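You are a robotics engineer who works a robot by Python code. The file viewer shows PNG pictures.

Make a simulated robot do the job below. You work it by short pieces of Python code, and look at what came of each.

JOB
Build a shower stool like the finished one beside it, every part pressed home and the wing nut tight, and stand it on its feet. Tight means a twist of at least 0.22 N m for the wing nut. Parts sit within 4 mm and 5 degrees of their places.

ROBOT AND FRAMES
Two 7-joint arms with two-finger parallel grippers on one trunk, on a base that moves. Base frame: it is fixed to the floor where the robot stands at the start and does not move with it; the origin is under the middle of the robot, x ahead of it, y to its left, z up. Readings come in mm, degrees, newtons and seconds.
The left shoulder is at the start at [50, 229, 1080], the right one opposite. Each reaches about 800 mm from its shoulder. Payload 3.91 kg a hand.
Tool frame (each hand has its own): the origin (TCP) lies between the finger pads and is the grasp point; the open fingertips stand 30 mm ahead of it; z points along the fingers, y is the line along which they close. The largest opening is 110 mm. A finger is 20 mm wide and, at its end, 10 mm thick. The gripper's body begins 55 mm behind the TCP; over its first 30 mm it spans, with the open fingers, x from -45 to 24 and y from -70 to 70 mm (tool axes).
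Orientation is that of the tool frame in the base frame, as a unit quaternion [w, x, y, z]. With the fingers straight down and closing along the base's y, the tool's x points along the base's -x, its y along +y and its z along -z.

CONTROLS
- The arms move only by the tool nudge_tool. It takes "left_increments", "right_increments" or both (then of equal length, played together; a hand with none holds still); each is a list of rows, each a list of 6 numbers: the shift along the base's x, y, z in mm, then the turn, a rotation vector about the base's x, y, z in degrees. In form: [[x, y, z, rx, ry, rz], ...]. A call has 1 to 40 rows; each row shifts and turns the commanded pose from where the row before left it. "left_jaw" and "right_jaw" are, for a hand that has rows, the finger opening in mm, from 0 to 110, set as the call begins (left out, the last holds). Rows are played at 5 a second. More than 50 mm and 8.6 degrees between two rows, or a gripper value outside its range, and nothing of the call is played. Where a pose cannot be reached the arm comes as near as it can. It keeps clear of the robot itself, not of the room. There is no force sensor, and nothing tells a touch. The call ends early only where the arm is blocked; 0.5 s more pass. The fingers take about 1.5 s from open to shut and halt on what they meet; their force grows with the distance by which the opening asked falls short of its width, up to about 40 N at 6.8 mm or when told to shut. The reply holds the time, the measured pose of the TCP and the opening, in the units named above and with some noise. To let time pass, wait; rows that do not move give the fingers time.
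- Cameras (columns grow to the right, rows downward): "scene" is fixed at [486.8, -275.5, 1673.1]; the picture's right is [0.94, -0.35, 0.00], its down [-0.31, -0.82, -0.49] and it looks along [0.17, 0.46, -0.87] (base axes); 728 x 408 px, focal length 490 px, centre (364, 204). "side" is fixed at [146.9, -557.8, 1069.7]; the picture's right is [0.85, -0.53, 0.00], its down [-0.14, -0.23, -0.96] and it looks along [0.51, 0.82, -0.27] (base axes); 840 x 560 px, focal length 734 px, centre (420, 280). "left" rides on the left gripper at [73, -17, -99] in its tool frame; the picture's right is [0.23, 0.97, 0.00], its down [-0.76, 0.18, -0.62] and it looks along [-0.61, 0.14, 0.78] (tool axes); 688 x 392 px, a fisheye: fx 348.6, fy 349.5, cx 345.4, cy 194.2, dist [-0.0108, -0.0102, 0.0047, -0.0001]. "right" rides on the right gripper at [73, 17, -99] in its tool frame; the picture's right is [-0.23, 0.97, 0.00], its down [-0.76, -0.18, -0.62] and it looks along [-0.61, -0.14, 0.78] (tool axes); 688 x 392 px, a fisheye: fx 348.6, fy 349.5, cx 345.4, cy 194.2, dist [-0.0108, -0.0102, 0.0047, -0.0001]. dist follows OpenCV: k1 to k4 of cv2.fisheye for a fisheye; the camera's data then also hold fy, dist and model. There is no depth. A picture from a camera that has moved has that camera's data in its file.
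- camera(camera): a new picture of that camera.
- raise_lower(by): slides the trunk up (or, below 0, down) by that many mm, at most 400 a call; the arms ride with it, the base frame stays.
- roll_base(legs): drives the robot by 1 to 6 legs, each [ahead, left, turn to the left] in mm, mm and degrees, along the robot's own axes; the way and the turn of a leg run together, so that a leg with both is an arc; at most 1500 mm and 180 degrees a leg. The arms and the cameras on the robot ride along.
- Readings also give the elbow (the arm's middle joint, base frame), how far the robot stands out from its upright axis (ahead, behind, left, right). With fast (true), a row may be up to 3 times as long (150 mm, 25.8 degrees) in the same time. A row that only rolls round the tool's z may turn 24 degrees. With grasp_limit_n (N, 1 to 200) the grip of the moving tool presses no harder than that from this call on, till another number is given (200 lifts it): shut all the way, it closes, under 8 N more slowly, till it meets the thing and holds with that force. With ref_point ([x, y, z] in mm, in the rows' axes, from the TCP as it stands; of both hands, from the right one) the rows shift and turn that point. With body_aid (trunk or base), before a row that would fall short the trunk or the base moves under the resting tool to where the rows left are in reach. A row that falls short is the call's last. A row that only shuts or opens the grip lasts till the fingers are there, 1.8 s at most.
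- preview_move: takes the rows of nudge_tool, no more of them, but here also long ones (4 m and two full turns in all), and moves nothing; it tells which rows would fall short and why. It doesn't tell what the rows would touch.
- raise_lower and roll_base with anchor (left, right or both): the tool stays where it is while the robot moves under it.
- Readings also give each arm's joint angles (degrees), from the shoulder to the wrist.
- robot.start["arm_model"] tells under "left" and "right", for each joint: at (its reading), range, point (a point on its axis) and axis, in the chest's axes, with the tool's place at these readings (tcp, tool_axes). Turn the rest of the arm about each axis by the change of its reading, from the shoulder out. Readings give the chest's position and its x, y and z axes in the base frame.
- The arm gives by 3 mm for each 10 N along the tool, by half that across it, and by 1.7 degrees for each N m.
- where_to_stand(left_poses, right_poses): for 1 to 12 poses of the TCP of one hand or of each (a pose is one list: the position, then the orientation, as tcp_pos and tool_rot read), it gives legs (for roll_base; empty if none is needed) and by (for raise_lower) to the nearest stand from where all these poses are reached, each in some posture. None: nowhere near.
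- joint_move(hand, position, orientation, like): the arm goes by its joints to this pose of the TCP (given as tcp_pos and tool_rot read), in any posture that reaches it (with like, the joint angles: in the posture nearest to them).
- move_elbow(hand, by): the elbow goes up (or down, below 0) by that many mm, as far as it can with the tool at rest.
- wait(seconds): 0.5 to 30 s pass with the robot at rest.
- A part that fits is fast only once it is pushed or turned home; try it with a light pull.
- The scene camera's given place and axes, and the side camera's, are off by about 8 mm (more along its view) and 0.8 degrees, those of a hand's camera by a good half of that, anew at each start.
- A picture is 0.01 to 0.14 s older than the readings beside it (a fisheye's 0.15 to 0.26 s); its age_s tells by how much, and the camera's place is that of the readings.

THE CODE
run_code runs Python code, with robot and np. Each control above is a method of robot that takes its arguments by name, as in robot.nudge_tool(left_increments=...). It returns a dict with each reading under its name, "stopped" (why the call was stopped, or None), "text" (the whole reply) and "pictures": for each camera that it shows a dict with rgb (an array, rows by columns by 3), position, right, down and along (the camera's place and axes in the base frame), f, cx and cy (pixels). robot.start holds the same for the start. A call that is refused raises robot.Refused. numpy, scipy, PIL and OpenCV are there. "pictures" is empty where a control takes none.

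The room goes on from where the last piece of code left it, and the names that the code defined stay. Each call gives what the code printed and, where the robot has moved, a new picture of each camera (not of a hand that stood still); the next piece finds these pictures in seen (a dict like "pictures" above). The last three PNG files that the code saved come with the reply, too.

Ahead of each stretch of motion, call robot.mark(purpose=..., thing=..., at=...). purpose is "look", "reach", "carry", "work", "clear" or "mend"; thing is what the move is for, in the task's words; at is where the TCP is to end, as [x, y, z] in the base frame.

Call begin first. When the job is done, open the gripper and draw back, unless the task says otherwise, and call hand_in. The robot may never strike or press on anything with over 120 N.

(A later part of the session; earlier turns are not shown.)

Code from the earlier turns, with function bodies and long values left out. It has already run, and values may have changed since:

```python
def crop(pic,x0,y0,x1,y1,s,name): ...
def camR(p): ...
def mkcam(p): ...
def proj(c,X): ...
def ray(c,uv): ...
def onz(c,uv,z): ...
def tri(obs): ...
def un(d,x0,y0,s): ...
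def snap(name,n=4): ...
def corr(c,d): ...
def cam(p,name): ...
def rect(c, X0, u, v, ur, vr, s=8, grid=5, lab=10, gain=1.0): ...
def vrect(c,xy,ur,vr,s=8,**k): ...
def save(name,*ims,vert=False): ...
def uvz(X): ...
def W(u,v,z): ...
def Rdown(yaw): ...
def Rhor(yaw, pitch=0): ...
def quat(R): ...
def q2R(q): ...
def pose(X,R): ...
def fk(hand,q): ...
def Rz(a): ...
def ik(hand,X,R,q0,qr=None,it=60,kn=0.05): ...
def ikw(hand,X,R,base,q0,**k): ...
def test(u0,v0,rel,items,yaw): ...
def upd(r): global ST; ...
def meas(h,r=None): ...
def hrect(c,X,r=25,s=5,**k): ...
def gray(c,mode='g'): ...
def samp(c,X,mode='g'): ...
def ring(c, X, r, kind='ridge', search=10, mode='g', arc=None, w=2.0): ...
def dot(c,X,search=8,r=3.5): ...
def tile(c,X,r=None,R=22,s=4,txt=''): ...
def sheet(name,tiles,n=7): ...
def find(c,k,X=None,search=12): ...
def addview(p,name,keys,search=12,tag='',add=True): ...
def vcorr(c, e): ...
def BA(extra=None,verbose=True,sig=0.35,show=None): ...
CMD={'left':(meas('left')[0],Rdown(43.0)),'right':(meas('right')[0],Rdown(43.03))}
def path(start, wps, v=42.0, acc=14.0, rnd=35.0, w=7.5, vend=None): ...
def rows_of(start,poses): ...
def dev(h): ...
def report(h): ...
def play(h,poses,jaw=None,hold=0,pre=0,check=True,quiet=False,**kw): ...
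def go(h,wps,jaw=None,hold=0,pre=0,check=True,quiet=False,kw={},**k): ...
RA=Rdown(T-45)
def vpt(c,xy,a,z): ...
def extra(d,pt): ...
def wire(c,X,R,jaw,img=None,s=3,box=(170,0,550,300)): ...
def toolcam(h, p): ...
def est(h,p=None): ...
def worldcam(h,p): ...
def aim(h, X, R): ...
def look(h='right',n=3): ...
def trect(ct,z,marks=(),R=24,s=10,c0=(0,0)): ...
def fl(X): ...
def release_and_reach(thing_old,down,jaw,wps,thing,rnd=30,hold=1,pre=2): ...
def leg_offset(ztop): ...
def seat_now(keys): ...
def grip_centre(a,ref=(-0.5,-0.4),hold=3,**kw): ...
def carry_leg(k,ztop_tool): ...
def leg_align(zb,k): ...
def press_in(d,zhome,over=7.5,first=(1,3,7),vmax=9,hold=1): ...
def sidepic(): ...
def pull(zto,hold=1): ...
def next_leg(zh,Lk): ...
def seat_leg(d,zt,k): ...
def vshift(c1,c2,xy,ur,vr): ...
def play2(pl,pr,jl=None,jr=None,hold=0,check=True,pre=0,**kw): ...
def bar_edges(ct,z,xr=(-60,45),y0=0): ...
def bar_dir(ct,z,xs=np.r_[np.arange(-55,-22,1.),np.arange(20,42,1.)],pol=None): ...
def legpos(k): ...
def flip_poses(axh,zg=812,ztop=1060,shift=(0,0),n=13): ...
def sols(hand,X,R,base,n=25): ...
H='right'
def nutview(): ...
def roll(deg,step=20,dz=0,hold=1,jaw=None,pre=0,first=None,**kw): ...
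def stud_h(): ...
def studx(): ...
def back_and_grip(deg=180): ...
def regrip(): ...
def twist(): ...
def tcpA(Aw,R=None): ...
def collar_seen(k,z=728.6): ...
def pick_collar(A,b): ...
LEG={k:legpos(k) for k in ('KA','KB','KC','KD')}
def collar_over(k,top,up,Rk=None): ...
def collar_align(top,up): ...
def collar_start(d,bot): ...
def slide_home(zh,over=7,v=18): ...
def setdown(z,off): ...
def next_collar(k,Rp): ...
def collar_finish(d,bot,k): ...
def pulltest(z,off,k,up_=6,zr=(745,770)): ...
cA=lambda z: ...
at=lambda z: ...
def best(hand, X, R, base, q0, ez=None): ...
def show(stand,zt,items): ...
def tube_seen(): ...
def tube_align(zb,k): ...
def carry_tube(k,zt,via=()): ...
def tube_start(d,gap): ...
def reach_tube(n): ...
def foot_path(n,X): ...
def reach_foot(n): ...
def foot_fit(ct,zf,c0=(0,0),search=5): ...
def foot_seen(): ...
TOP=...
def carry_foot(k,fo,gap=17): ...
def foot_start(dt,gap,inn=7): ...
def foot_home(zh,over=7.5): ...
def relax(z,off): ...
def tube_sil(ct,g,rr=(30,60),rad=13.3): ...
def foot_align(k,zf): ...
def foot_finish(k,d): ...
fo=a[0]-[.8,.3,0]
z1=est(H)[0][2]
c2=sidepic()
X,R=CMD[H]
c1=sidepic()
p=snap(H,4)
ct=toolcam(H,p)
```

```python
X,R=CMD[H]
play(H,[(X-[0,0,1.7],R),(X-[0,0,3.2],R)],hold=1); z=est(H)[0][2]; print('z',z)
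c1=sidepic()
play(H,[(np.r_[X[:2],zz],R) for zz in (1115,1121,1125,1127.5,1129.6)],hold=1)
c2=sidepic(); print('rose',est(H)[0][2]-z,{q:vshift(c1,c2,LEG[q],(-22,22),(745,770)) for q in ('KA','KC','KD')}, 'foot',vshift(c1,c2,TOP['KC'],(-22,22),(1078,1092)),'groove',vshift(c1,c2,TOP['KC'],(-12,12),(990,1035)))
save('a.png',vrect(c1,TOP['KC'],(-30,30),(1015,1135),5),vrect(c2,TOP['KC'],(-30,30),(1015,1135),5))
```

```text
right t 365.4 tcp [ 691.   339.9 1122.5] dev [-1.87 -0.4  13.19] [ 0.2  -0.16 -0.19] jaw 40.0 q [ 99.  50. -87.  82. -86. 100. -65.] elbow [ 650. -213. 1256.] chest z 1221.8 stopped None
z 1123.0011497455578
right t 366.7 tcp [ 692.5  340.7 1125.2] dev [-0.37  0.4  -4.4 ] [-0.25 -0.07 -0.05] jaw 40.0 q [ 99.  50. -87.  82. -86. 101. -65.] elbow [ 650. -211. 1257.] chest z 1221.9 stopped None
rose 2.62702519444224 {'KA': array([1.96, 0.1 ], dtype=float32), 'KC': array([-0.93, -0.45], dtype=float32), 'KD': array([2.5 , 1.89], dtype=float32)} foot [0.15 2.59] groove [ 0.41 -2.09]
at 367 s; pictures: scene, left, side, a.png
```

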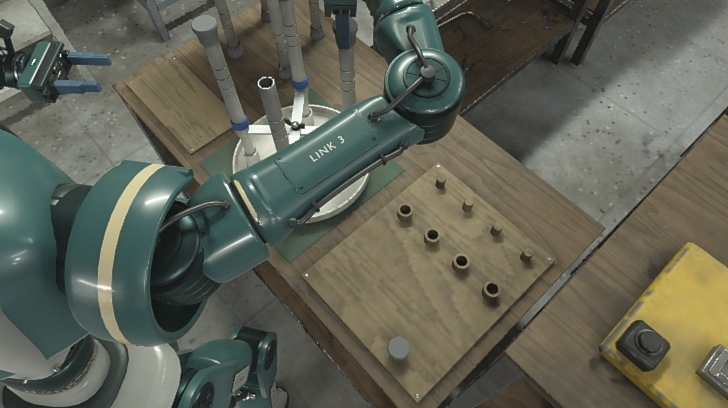

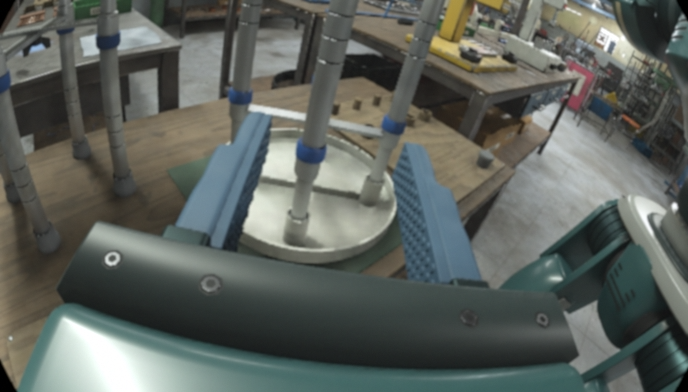

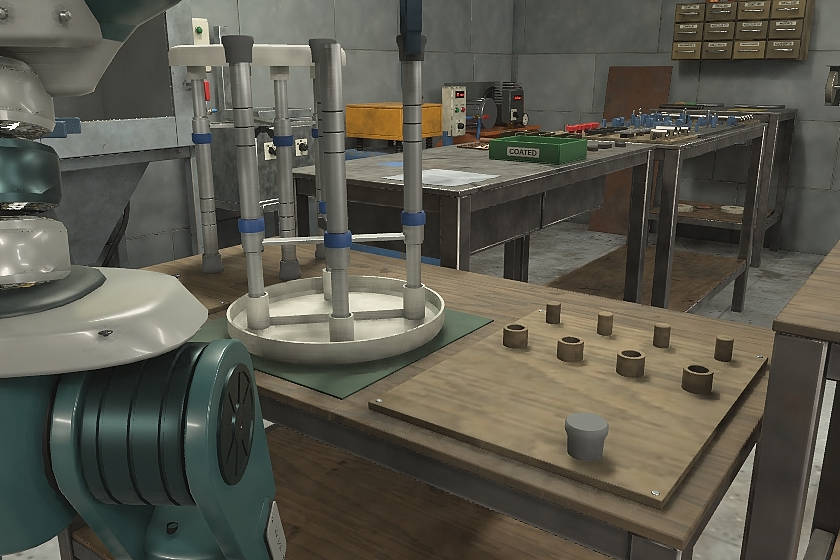

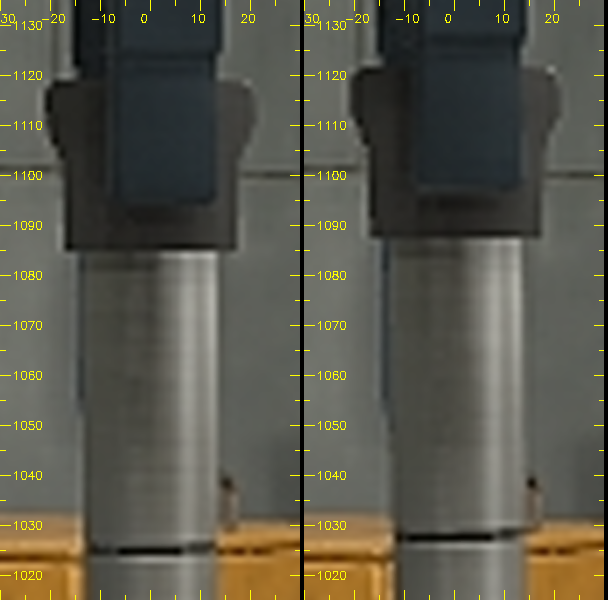

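```python
X,R=CMD[H]
play(H,[(np.r_[X[:2],1125],R),(np.r_[X[:2],1122],R)],quiet=True)
K=TOP['KB']+[.5,-.5,0]
robot.mark(purpose='reach',thing='foot',at=fl(np.r_[K[:2],1124]))
go(H,[(np.r_[X[:2],1172],RA),(np.r_[K[:2],1172],RA),(np.r_[K[:2],1124],RA)],jaw=62,pre=2,hold=1,rnd=[16,16])
p,c,Xe,Re=look(H); ct=toolcam(H,p); zf=Xe[2]-1118.3
a=foot_fit(ct,zf,search=6); print(a)
save('c.png',trect(ct,zf,[(a[0],a[1],(255,0,0))],R=34,s=7))
```

```text
right t 370.5 tcp [ 630.   493.4 1123.4] dev [-0.8 -0.3 -0.6] [-0.05 -0.22 -0.05] jaw 62.2 q [ 99.  17. -89.  44. -87.  99. -70.] elbow [ 624.  -37. 1269.] chest z 1220.8 stopped None
est [ 629.9   492.95 1123.83] tilt [ 0.   -0.14 -0.04]
(array([ 1.44, -2.73,  5.53]), np.float64(19.46768196893601), np.float64(0.6073638565291031), np.float64(0.6764705882352942))
at 371 s; pictures: scene, right, left, side, c.png
```

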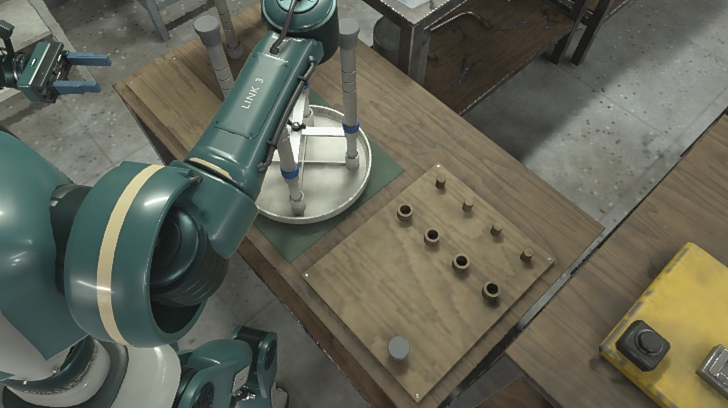

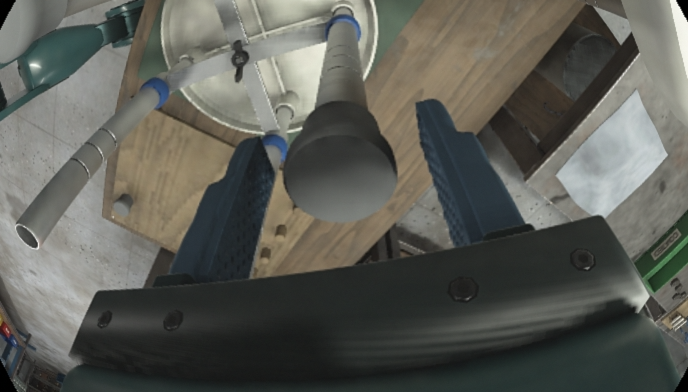

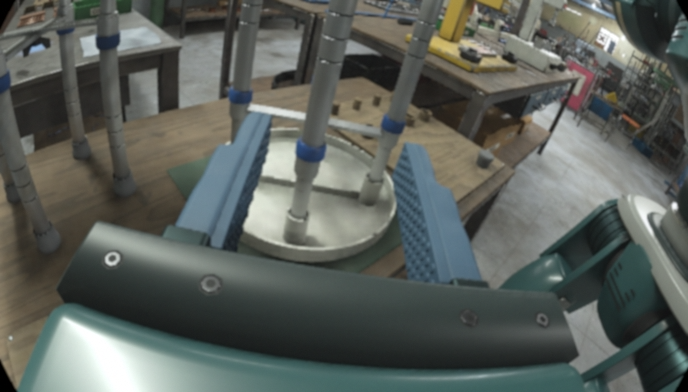

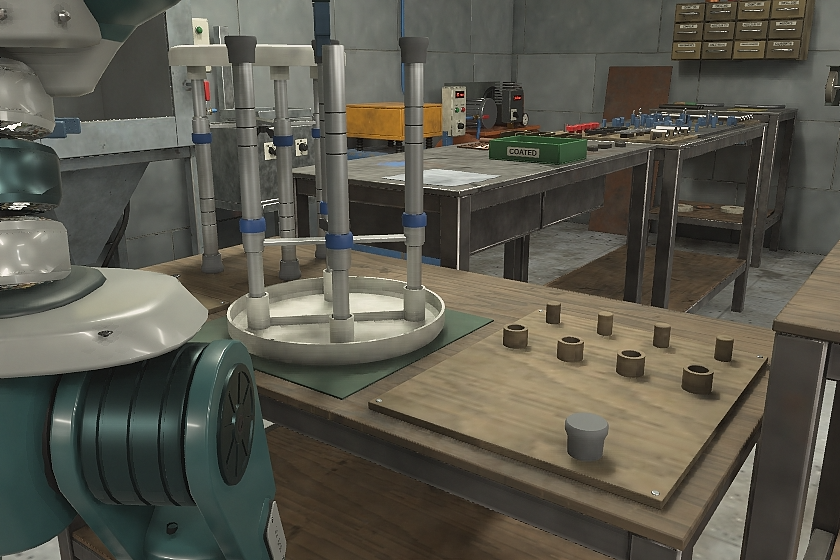

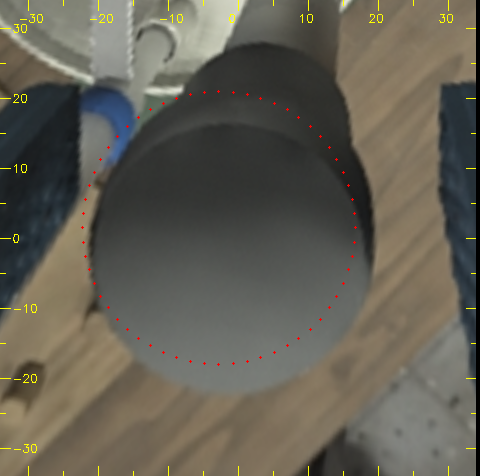

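```python
X,R=CMD[H]
play(H,[(X+R@[-2.3,-.8,0],R)],jaw=0,hold=3)
z=est(H)[0][2]; off=CMD[H][0][2]-z; c1=sidepic()
robot.mark(purpose='work',thing='foot',at=fl(CMD[H][0]+[0,0,3]))
X,R=CMD[H]
play(H,[(X+[0,0,q],R) for q in (3,5.5,7.5)],hold=1)
c2=sidepic(); print('rose',est(H)[0][2]-z,{q:vshift(c1,c2,LEG[q],(-22,22),(745,770)) for q in ('KA','KC','KD')})
save('a.png',vrect(c1,TOP['KB'],(-30,30),(1015,1135),5),vrect(c2,TOP['KB'],(-30,30),(1015,1135),5))
```

```text
right t 371.6 tcp [ 631.6  491.3 1125.6] dev [-1.   -0.76  1.6 ] [-0.05 -0.22 -0.05] jaw 40.4 q [ 99.  17. -89.  44. -87.  99. -70.] elbow [ 626.  -40. 1269.] chest z 1220.8 stopped None
right t 372.9 tcp [ 631.3  491.9 1132.9] dev [-1.3  -0.16  1.4 ] [-0.05 -0.22 -0.05] jaw 40.4 q [100.  17. -89.  43. -87.  99. -70.] elbow [ 623.  -37. 1272.] chest z 1220.8 stopped None
rose 7.750795178845237 {'KA': array([0.82, 0.13], dtype=float32), 'KC': array([ 0.89, -0.06], dtype=float32), 'KD': array([0.06, 0.11], dtype=float32)}
at 373 s; pictures: scene, right, side, a.png
```

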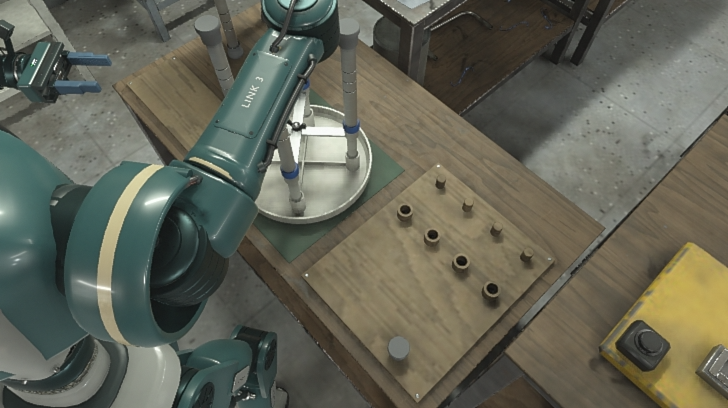

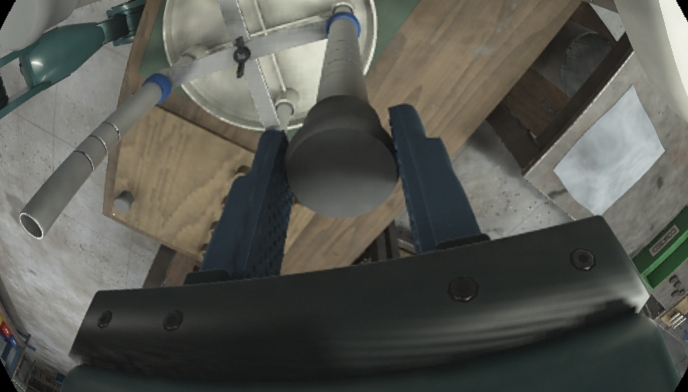

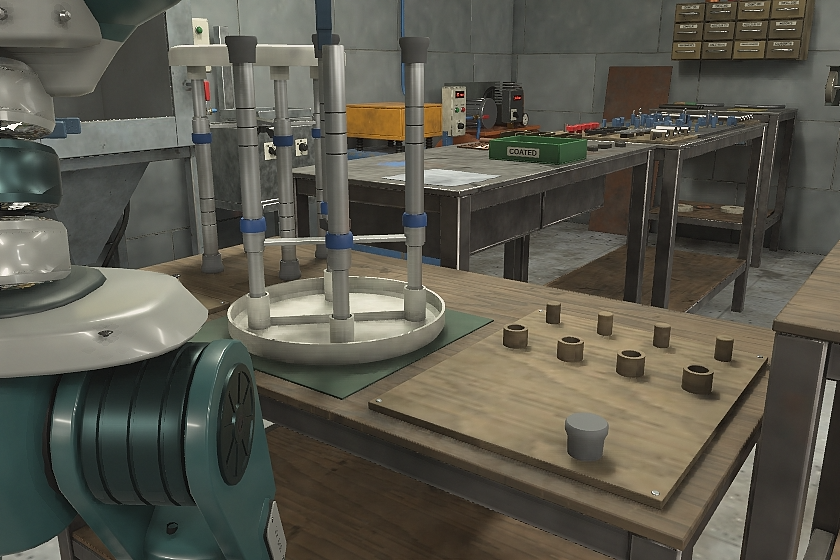

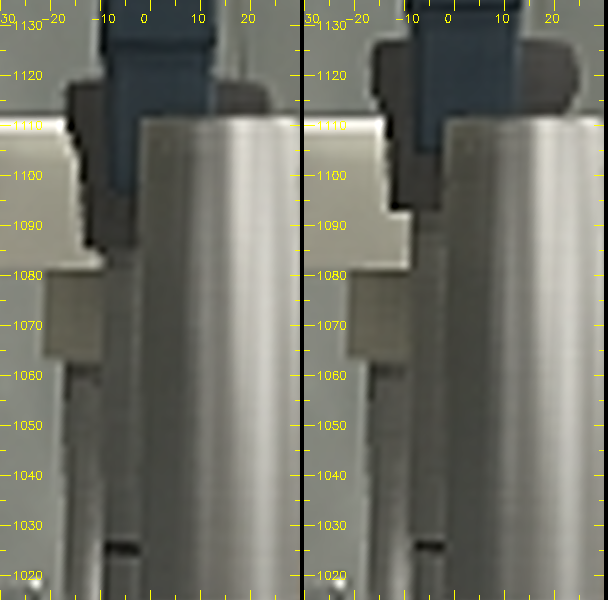

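```python
robot.mark(purpose='mend',thing='foot',at=fl(np.r_[CMD[H][0][:2],1125]))
fo=np.array([-.6,-.3,z-1118.3]); print(fo)
X,R=CMD[H]
play(H,[(np.r_[X[:2],zz],R) for zz in (1137,1145,1152,1155)],hold=1)
TOP['KB']=TOP['KB']+[3.2,-2.4,0]
ct,cs,Xe,Re,b,t=foot_align('KB',fo[2])
```

```text
[-0.6  -0.3   7.08]
right t 374.0 tcp [ 632.8  491.9 1156.4] dev [ 0.2  -0.16  1.4 ] [ 0.09 -0.14 -0.05] jaw 40.4 q [102.  16. -88.  40. -86. 102. -72.] elbow [ 618.  -31. 1283.] chest z 1220.8 stopped None
est [ 632.4   492.01 1155.89] tilt [ 0.06 -0.12 -0.12]
tube expected in tool [-1.02  0.15 51.89]
foot [-0.6  -0.3   7.08] mouth (array([-1.2 , -0.32, 40.58]), np.float64(17.18166722461924), np.float64(0.09288961706457854), np.float64(0.9655172413793104)) 
tube by silhouette (array([-0.79, -0.73]), np.float64(1.183795097183932))
at 374 s; pictures: scene, right, side, a.png
```

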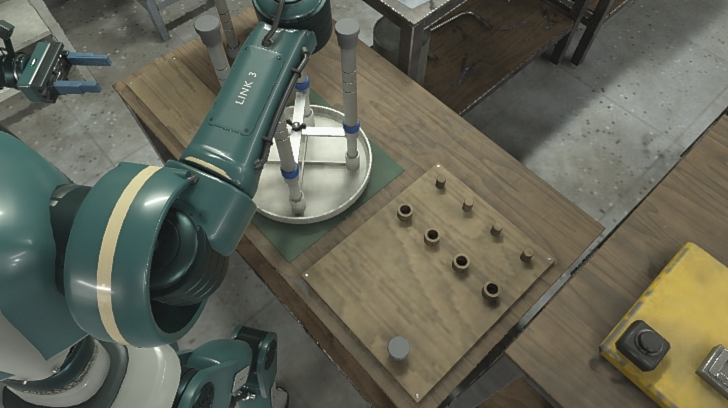

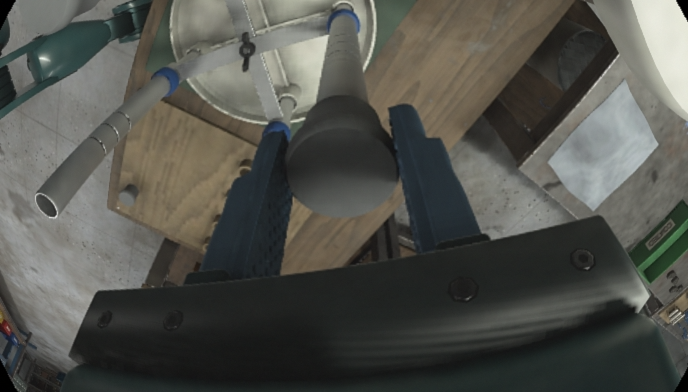

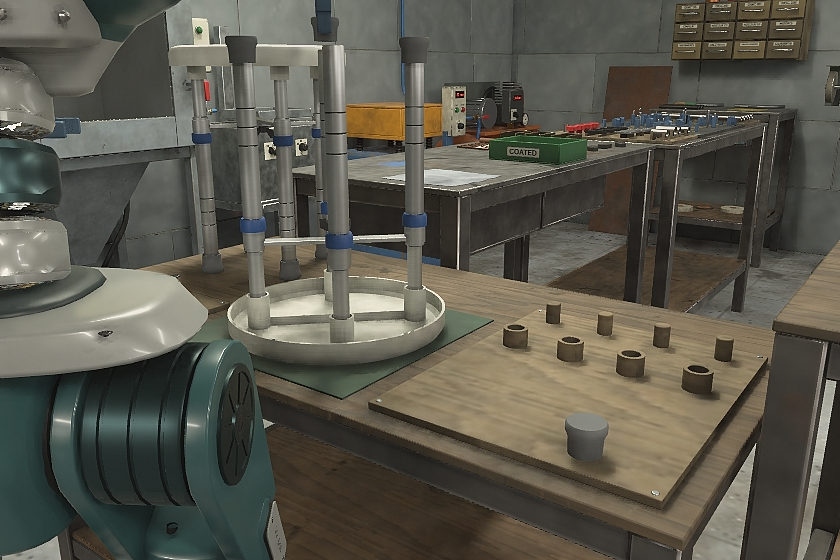

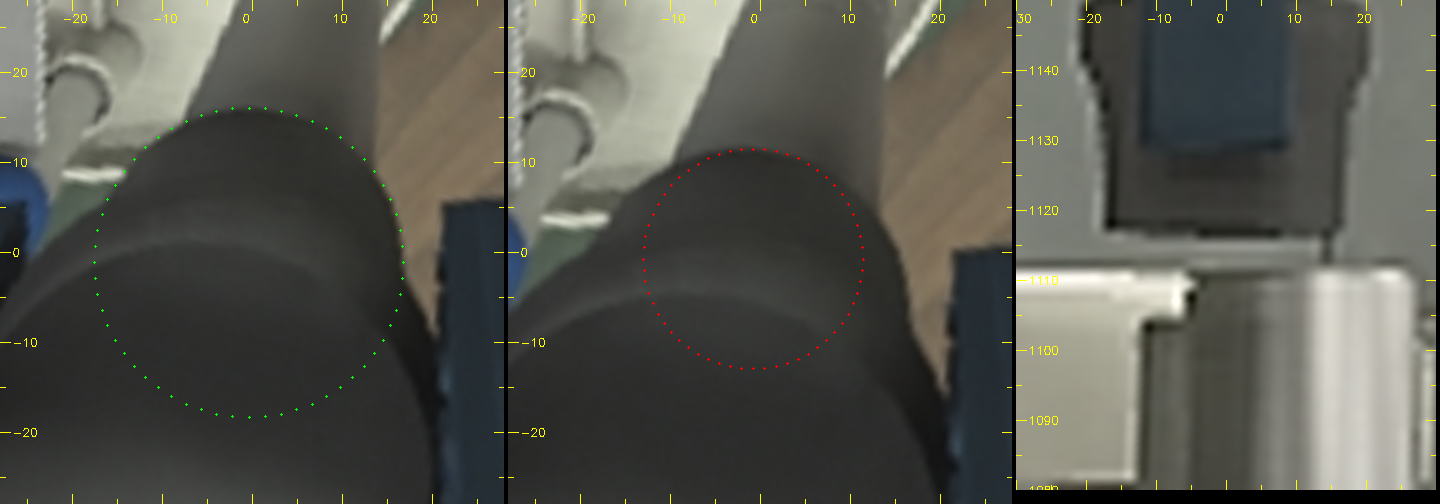

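```python
ok=foot_start([-.7,-.4],11.5)
assert ok
z,off=foot_home(1118+fo[2],over=12)
c1=sidepic(); X,R=CMD[H]
play(H,[(np.r_[X[:2],zz],R) for zz in (z-6,z-1,z+2,z+3.5)],hold=1)
c2=sidepic(); print('rose',est(H)[0][2]-z,{q:vshift(c1,c2,LEG[q],(-22,22),(745,770)) for q in ('KA','KC','KD')})
save('a.png',vrect(c1,TOP['KB'],(-30,30),(1015,1135),5),vrect(c2,TOP['KB'],(-30,30),(1015,1135),5))
```

```text
right t 375.5 tcp [ 632.7  492.8 1137.1] dev [-0.39  1.38  0.6 ] [-0.05 -0.22 -0.05] jaw 40.4 q [100.  17. -89.  42. -87. 100. -71.] elbow [ 623.  -37. 1274.] chest z 1220.8 stopped None
went down 19.002330878700604 of 18.5
right t 377.1 tcp [ 633.   491.3 1124.7] dev [-0.09 -0.12 12.  ] [ 0.29 -0.29 -0.3 ] jaw 40.4 q [ 99.  18. -89.  44. -87.  98. -70.] elbow [ 624.  -40. 1266.] chest z 1222.0 stopped None
home expected 1125.084882235996 at 1124.4902287354266 give 11.405346499430607
right t 378.1 tcp [ 633.9  491.6 1124.3] dev [ 0.81  0.18 -3.69] [ 0.    0.   -0.05] jaw 40.4 q [ 99.  18. -89.  44. -87.  99. -70.] elbow [ 626.  -40. 1268.] chest z 1220.0 stopped None
rose 0.13183210245256305 {'KA': array([-0.03,  0.01], dtype=float32), 'KC': array([-0.04, -0.  ], dtype=float32), 'KD': array([ 0.  , -0.01], dtype=float32)}
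at 378 s; pictures: scene, right, side, a.png
```

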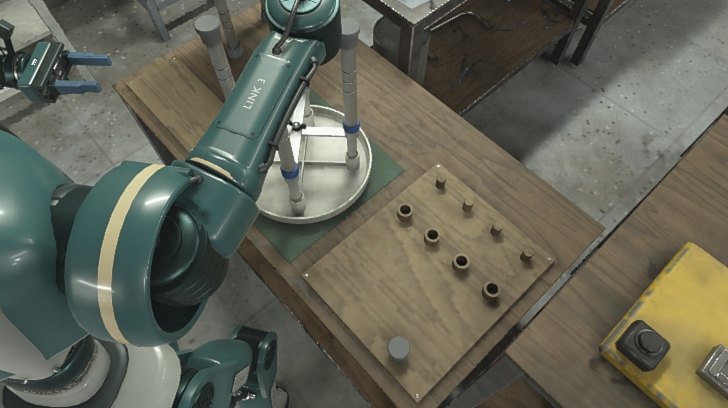

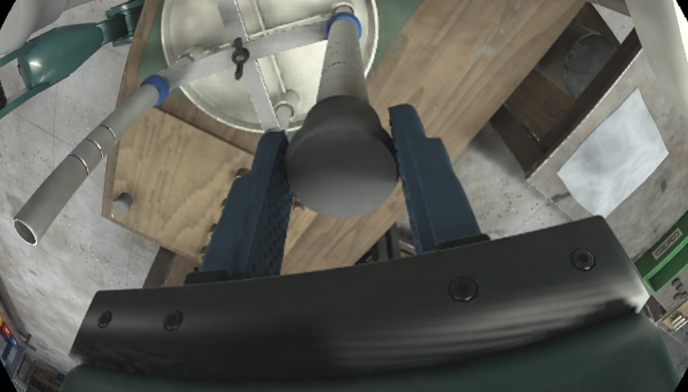

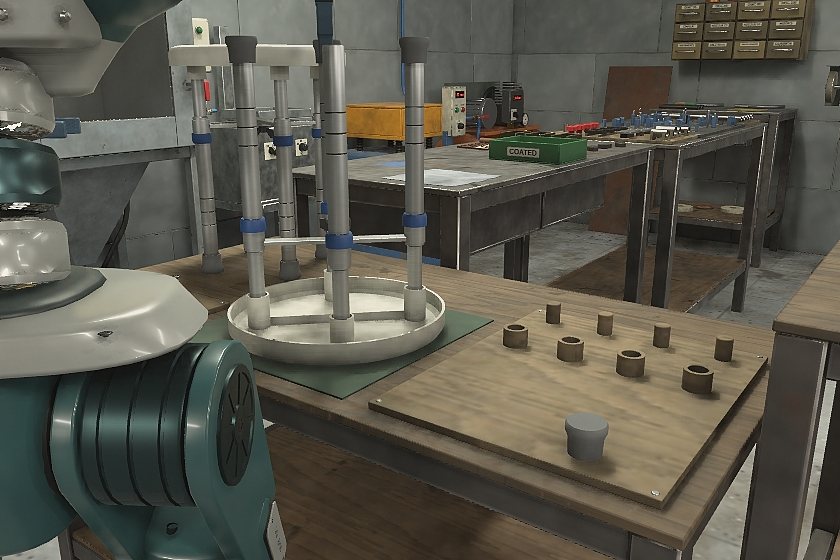

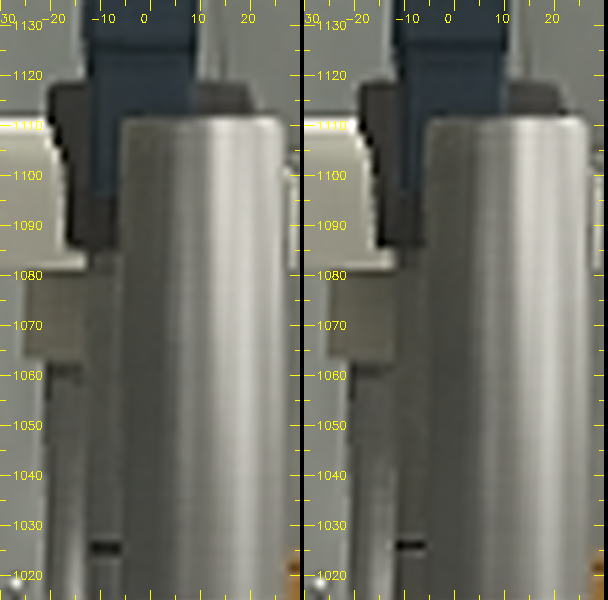

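```python
relax(z,off)
a=reach_foot('F4')
csn=cam(snap('scene',4),'scene')
r_=ring(csn,TOP['KD'],11.8,'ridge',7,w=1.5); print(r_,r_[0]-TOP['KD']); TOP['KD']=r_[0]
```

```text
right t 384.9 tcp [626.5 -96.5 749.2] dev [0.92 0.29 0.2 ] [ 0.    0.   -0.05] jaw 62.4 q [  76.   99. -148.  110. -132.   26.  -60.] elbow [ 501. -433. 1219.] chest z 1222.2 stopped None
est [627.26 -96.98 749.26] tilt [-0.1  -0.04 -0.04]
foot top in tool (array([2.02, 0.69, 5.46]), np.float64(20.60418909636576), np.float64(0.10248240601190695), np.float64(0.9705882352941176))
(array([ 542.7,  277.5, 1104. ]), np.float64(12.010280726988416), np.float64(0.19872265501263442), np.float64(1.0)) [ 2.74 -1.41  0.  ]
at 385 s; pictures: scene, right, left, side, c.png
```

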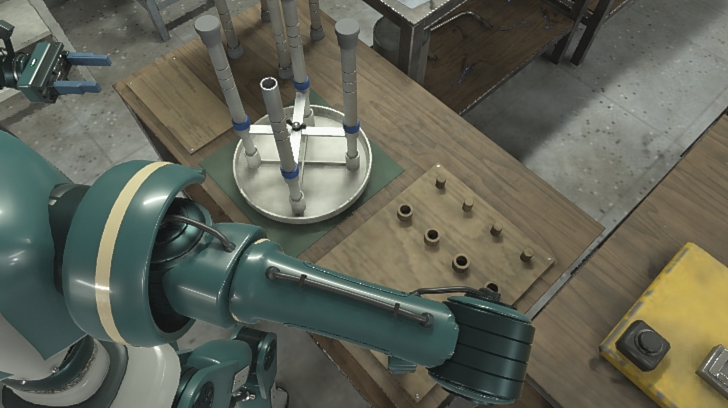

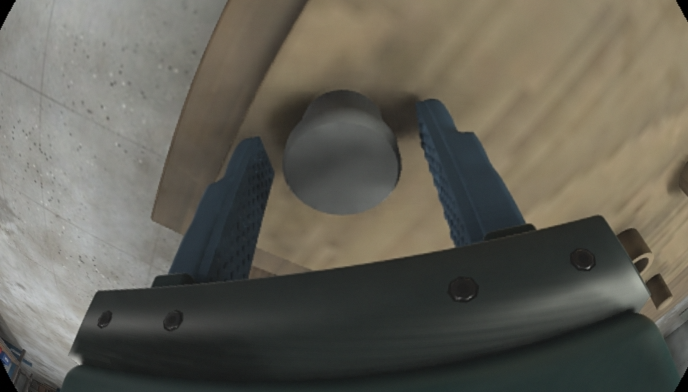

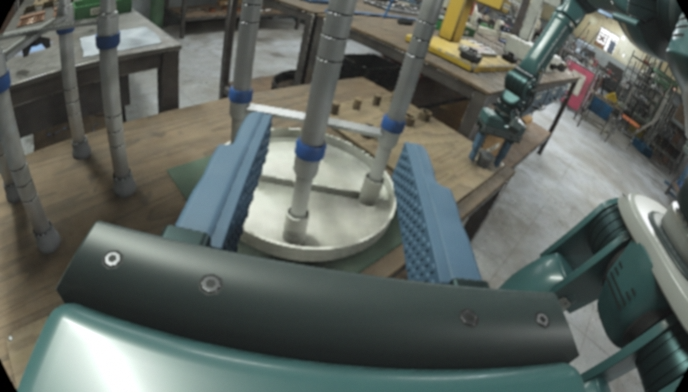

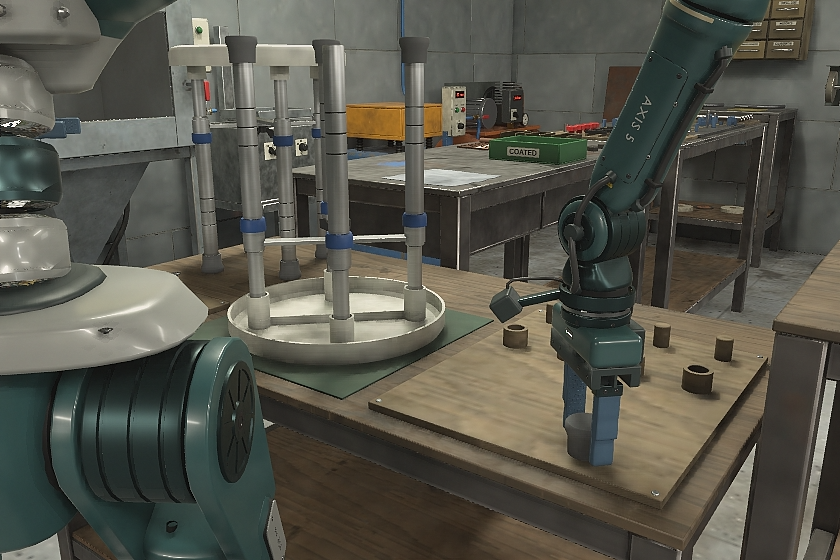

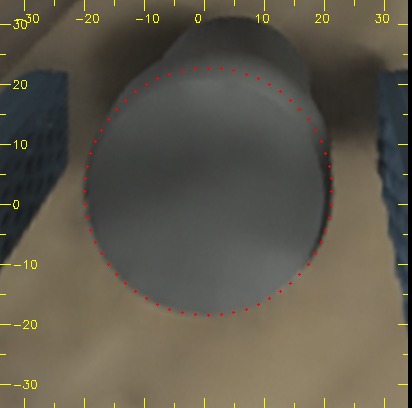

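```python
grip_centre(a,ref=(1.,.2))
a=foot_seen(); fo=a[0]-[.8,.3,0]
assert 39<ST['right_gripper_width']<42
ct,cs,Xe,Re,b,t=carry_foot('KD',fo,gap=19)
```

```text
right t 386.0 tcp [624.7 -96.2 749.4] dev [-0.13 -0.25  0.4 ] [-0.02 -0.11 -0.05] jaw 40.3 q [  76.   99. -148.  110. -133.   26.  -59.] elbow [ 501. -432. 1213.] chest z 1222.2 stopped None
est [624.96 -96.11 749.35] tilt [-0.01 -0.09 -0.14]
foot top in tool (array([-0.08, -0.19,  5.55]), np.float64(19.559298499411227), np.float64(0.12428589726746253), np.float64(0.9411764705882353))
right t 390.6 tcp [ 541.1  279.1 1161.2] dev [-0.98  0.8  -0.85] [-0.02 -0.11 -0.05] jaw 40.3 q [104.  53. -82. 114. -74. 104. -34.] elbow [ 646. -230. 1274.] chest z 1222.7 stopped None
est [ 540.96  279.31 1161.49] tilt [-0.07 -0.13 -0.11]
tube expected in tool [-2.17 -0.96 57.5 ]
foot [-0.88 -0.49  5.55] mouth (array([ 0.45, -0.23, 39.05]), np.float64(17.169049751279132), np.float64(0.08869349602512244), np.float64(0.9655172413793104)) 
tube by silhouette (array([-1.93, -1.85]), np.float64(-0.5150875891320084))
at 391 s; pictures: scene, right, side, c.png, a.png
```

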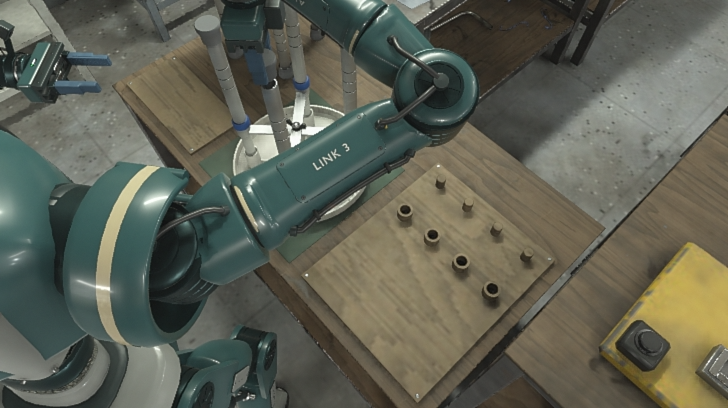

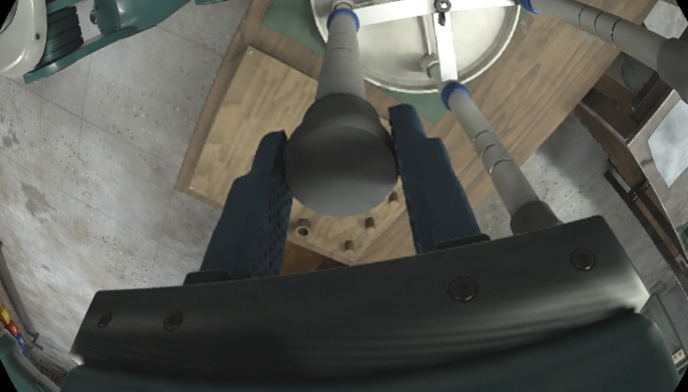

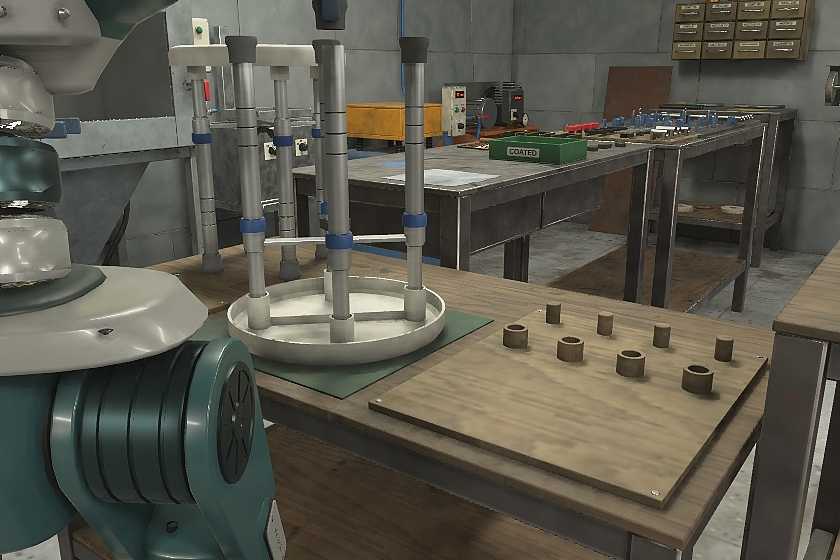

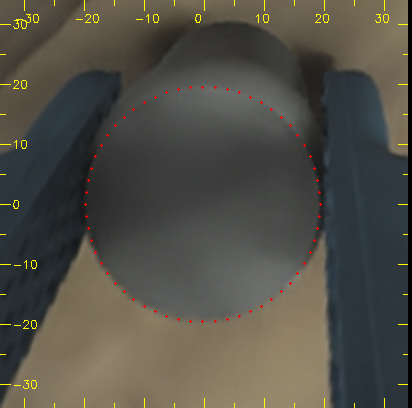

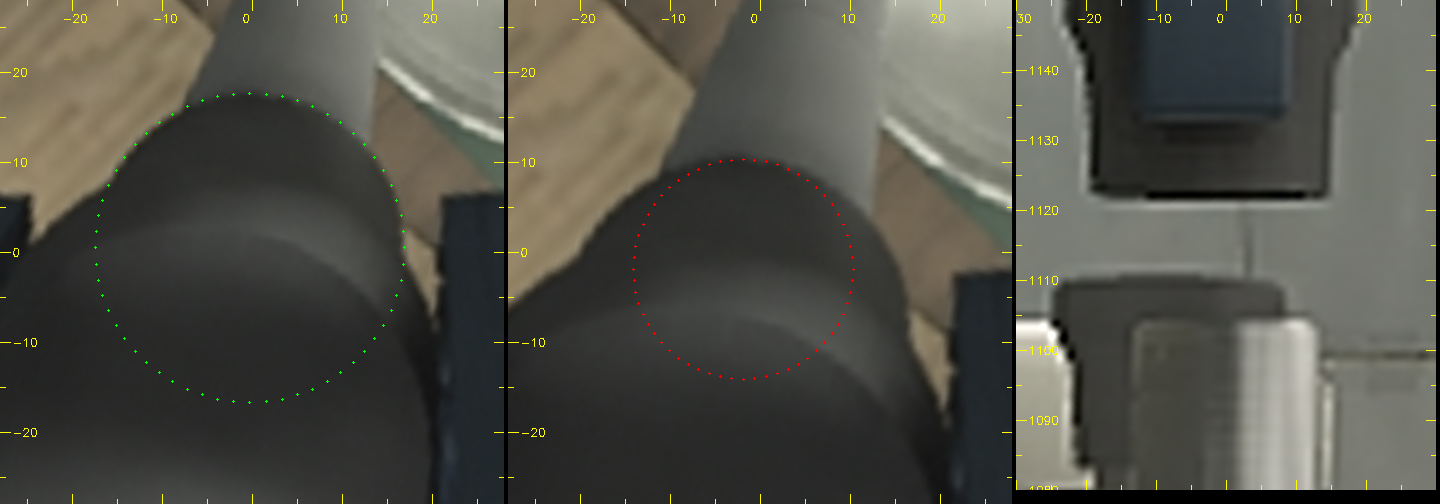

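```python
ok=foot_start([-2.0,-1.4],18.4)
assert ok
robot.mark(purpose='work',thing='foot',at=fl(np.r_[TOP['KD'][:2],1123.5]))
z,off=foot_home(1118+fo[2],over=11.5)
c1=sidepic(); X,R=CMD[H]
assert abs(z-1118-fo[2])<2
play(H,[(np.r_[X[:2],zz],R) for zz in (z-6,z-1,z+2,z+3.7)],hold=1)
c2=sidepic(); print('rose',est(H)[0][2]-z,{q:vshift(c1,c2,LEG[q],(-22,22),(745,770)) for q in ('KA','KC','KD')})
save('a.png',vrect(c1,TOP['KD'],(-30,30),(1015,1135),5),vrect(c2,TOP['KD'],(-30,30),(1015,1135),5))
```

```text
right t 392.3 tcp [ 543.2  276.2 1138.5] dev [-0.17 -0.03  1.85] [ 0.22 -0.05 -0.05] jaw 40.3 q [101.  55. -83. 116. -77. 102. -34.] elbow [ 646. -239. 1263.] chest z 1222.7 stopped None
went down 23.567604633313067 of 25.4
right t 393.7 tcp [ 543.3  277.2 1123.7] dev [-0.07  0.97 12.92] [ 0.09 -0.14 -0.19] jaw 40.3 q [ 99.  55. -83. 117. -79. 100. -34.] elbow [ 643. -239. 1254.] chest z 1221.7 stopped None
home expected 1123.5521554041995 at 1123.0720870886282 give 11.019931684428684
right t 394.8 tcp [ 544.4  277.3 1123.8] dev [ 1.03  1.07 -2.97] [ 0.11 -0.02 -0.05] jaw 40.3 q [ 99.  55. -83. 117. -79. 100. -34.] elbow [ 643. -239. 1254.] chest z 1221.4 stopped None
rose 0.5966346120496837 {'KA': array([0.03, 0.02], dtype=float32), 'KC': array([0.01, 0.04], dtype=float32), 'KD': array([0.06, 0.03], dtype=float32)}
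at 395 s; pictures: scene, right, left, side, a.png
```

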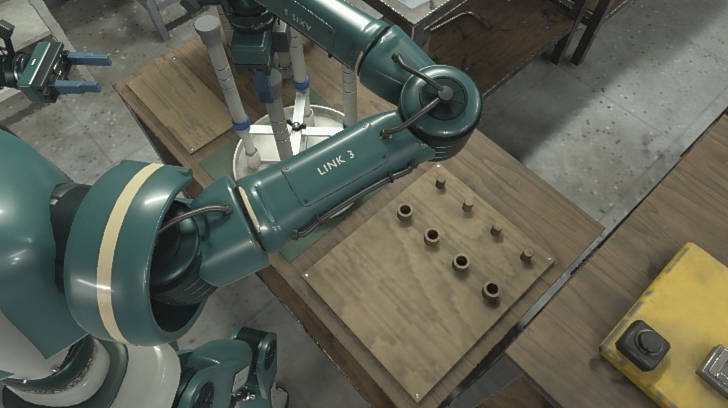

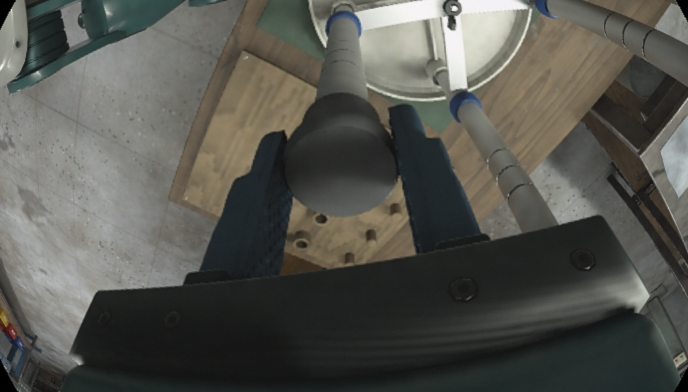

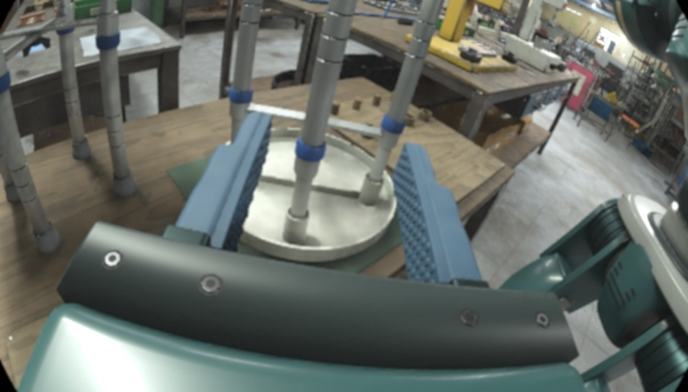

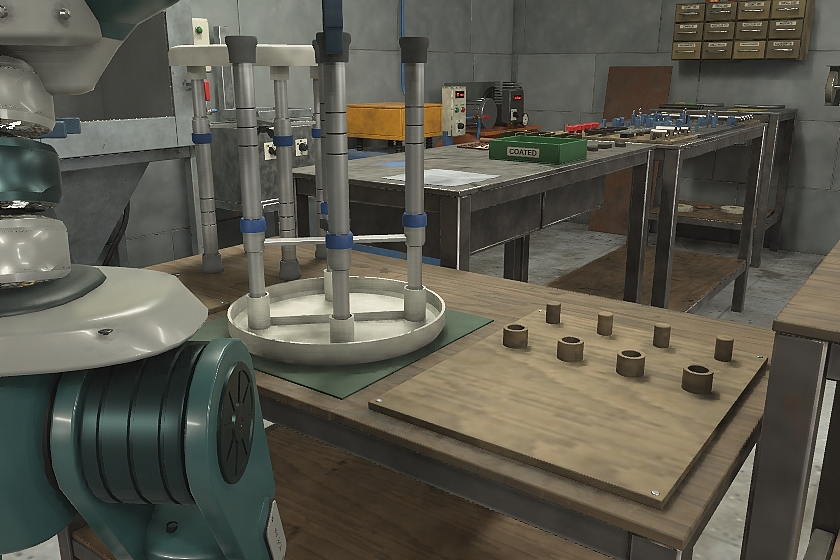

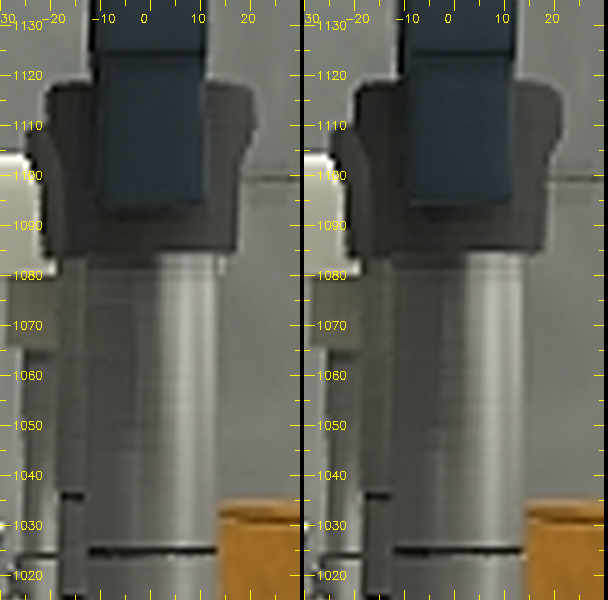

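```python
for h in ('left','right'):
    x,Rc,p,a=fk(h,ST[h+'_joint angles']); print(h,np.round(p),x, np.linalg.norm(p[5]-x),np.linalg.norm(p[3]-p[1]),np.linalg.norm(p[5]-p[3]))
# current leg positions
csn=cam(snap('scene',4),'scene'); cs=sidepic(); cl=worldcam('left',snap('left',4))[0]
LEG={'KA':np.array([480.8,430.0,0]),'KB':np.array([633.5,491.8,0]),'KC':np.array([694.8,339.5,0]),'KD':np.array([542.7,277.5,0])}
for k in ('KA',):
    print(k,ring(csn,np.r_[LEG[k][:2],1118.3],19.3,'down',5,w=1.5),ring(csn,np.r_[LEG[k][:2],1118.3],19.3,'up',5,w=1.5))
save('a.png',vrect(cs,LEG['KA'],(-30,30),(745,885),4),vrect(cs,LEG['KC'],(-30,30),(745,885),4),vrect(cs,LEG['KD'],(-30,30),(745,885),4),vrect(cl,LEG['KA'],(-30,30),(745,885),4),vrect(cl,LEG['KD'],(-30,30),(745,885),4))
print({k:uvz(v) for k,v in LEG.items()}, uvz(np.mean(list(LEG.values()),0)))
```

```text
left [[  50.  165.    0.]
 [  50.  229.    0.]
 [  95.  309.  -17.]
 [ 213.  485.  -66.]
 [ 290.  453. -117.]
 [ 433.  350. -219.]
 [ 440.  295. -219.]] [ 456.12  161.07 -219.2 ] 190.00007801108993 310.64824937242906 300.6310264997071
right [[  50. -165.    0.]
 [  50. -229.    0.]
 [ 102. -305.    9.]
 [ 240. -473.   34.]
 [ 300. -398.   55.]
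 [ 391. -219.   92.]
 [ 391. -219.   37.]] [ 391.   -218.84  -98.04] 190.00006573399747 310.66352146248937 300.65875177786273
KA (array([ 481.7 ,  429.74, 1118.3 ]), np.float64(19.72193817906479), np.float64(0.2872858155871505), np.float64(0.9027777777777778)) (array([ 479.99,  424.8 , 1118.3 ]), np.float64(19.844324070454242), np.float64(0.5705350964811089), np.float64(0.6388888888888888))
{'KA': array([606.38, 219.93,   0.  ]), 'KB': array([771.11, 220.39,   0.  ]), 'KC': array([771.26,  56.22,   0.  ]), 'KD': array([607.01,  55.35,   0.  ])} [688.94 137.97   0.  ]
at 395 s; pictures: a.png
```

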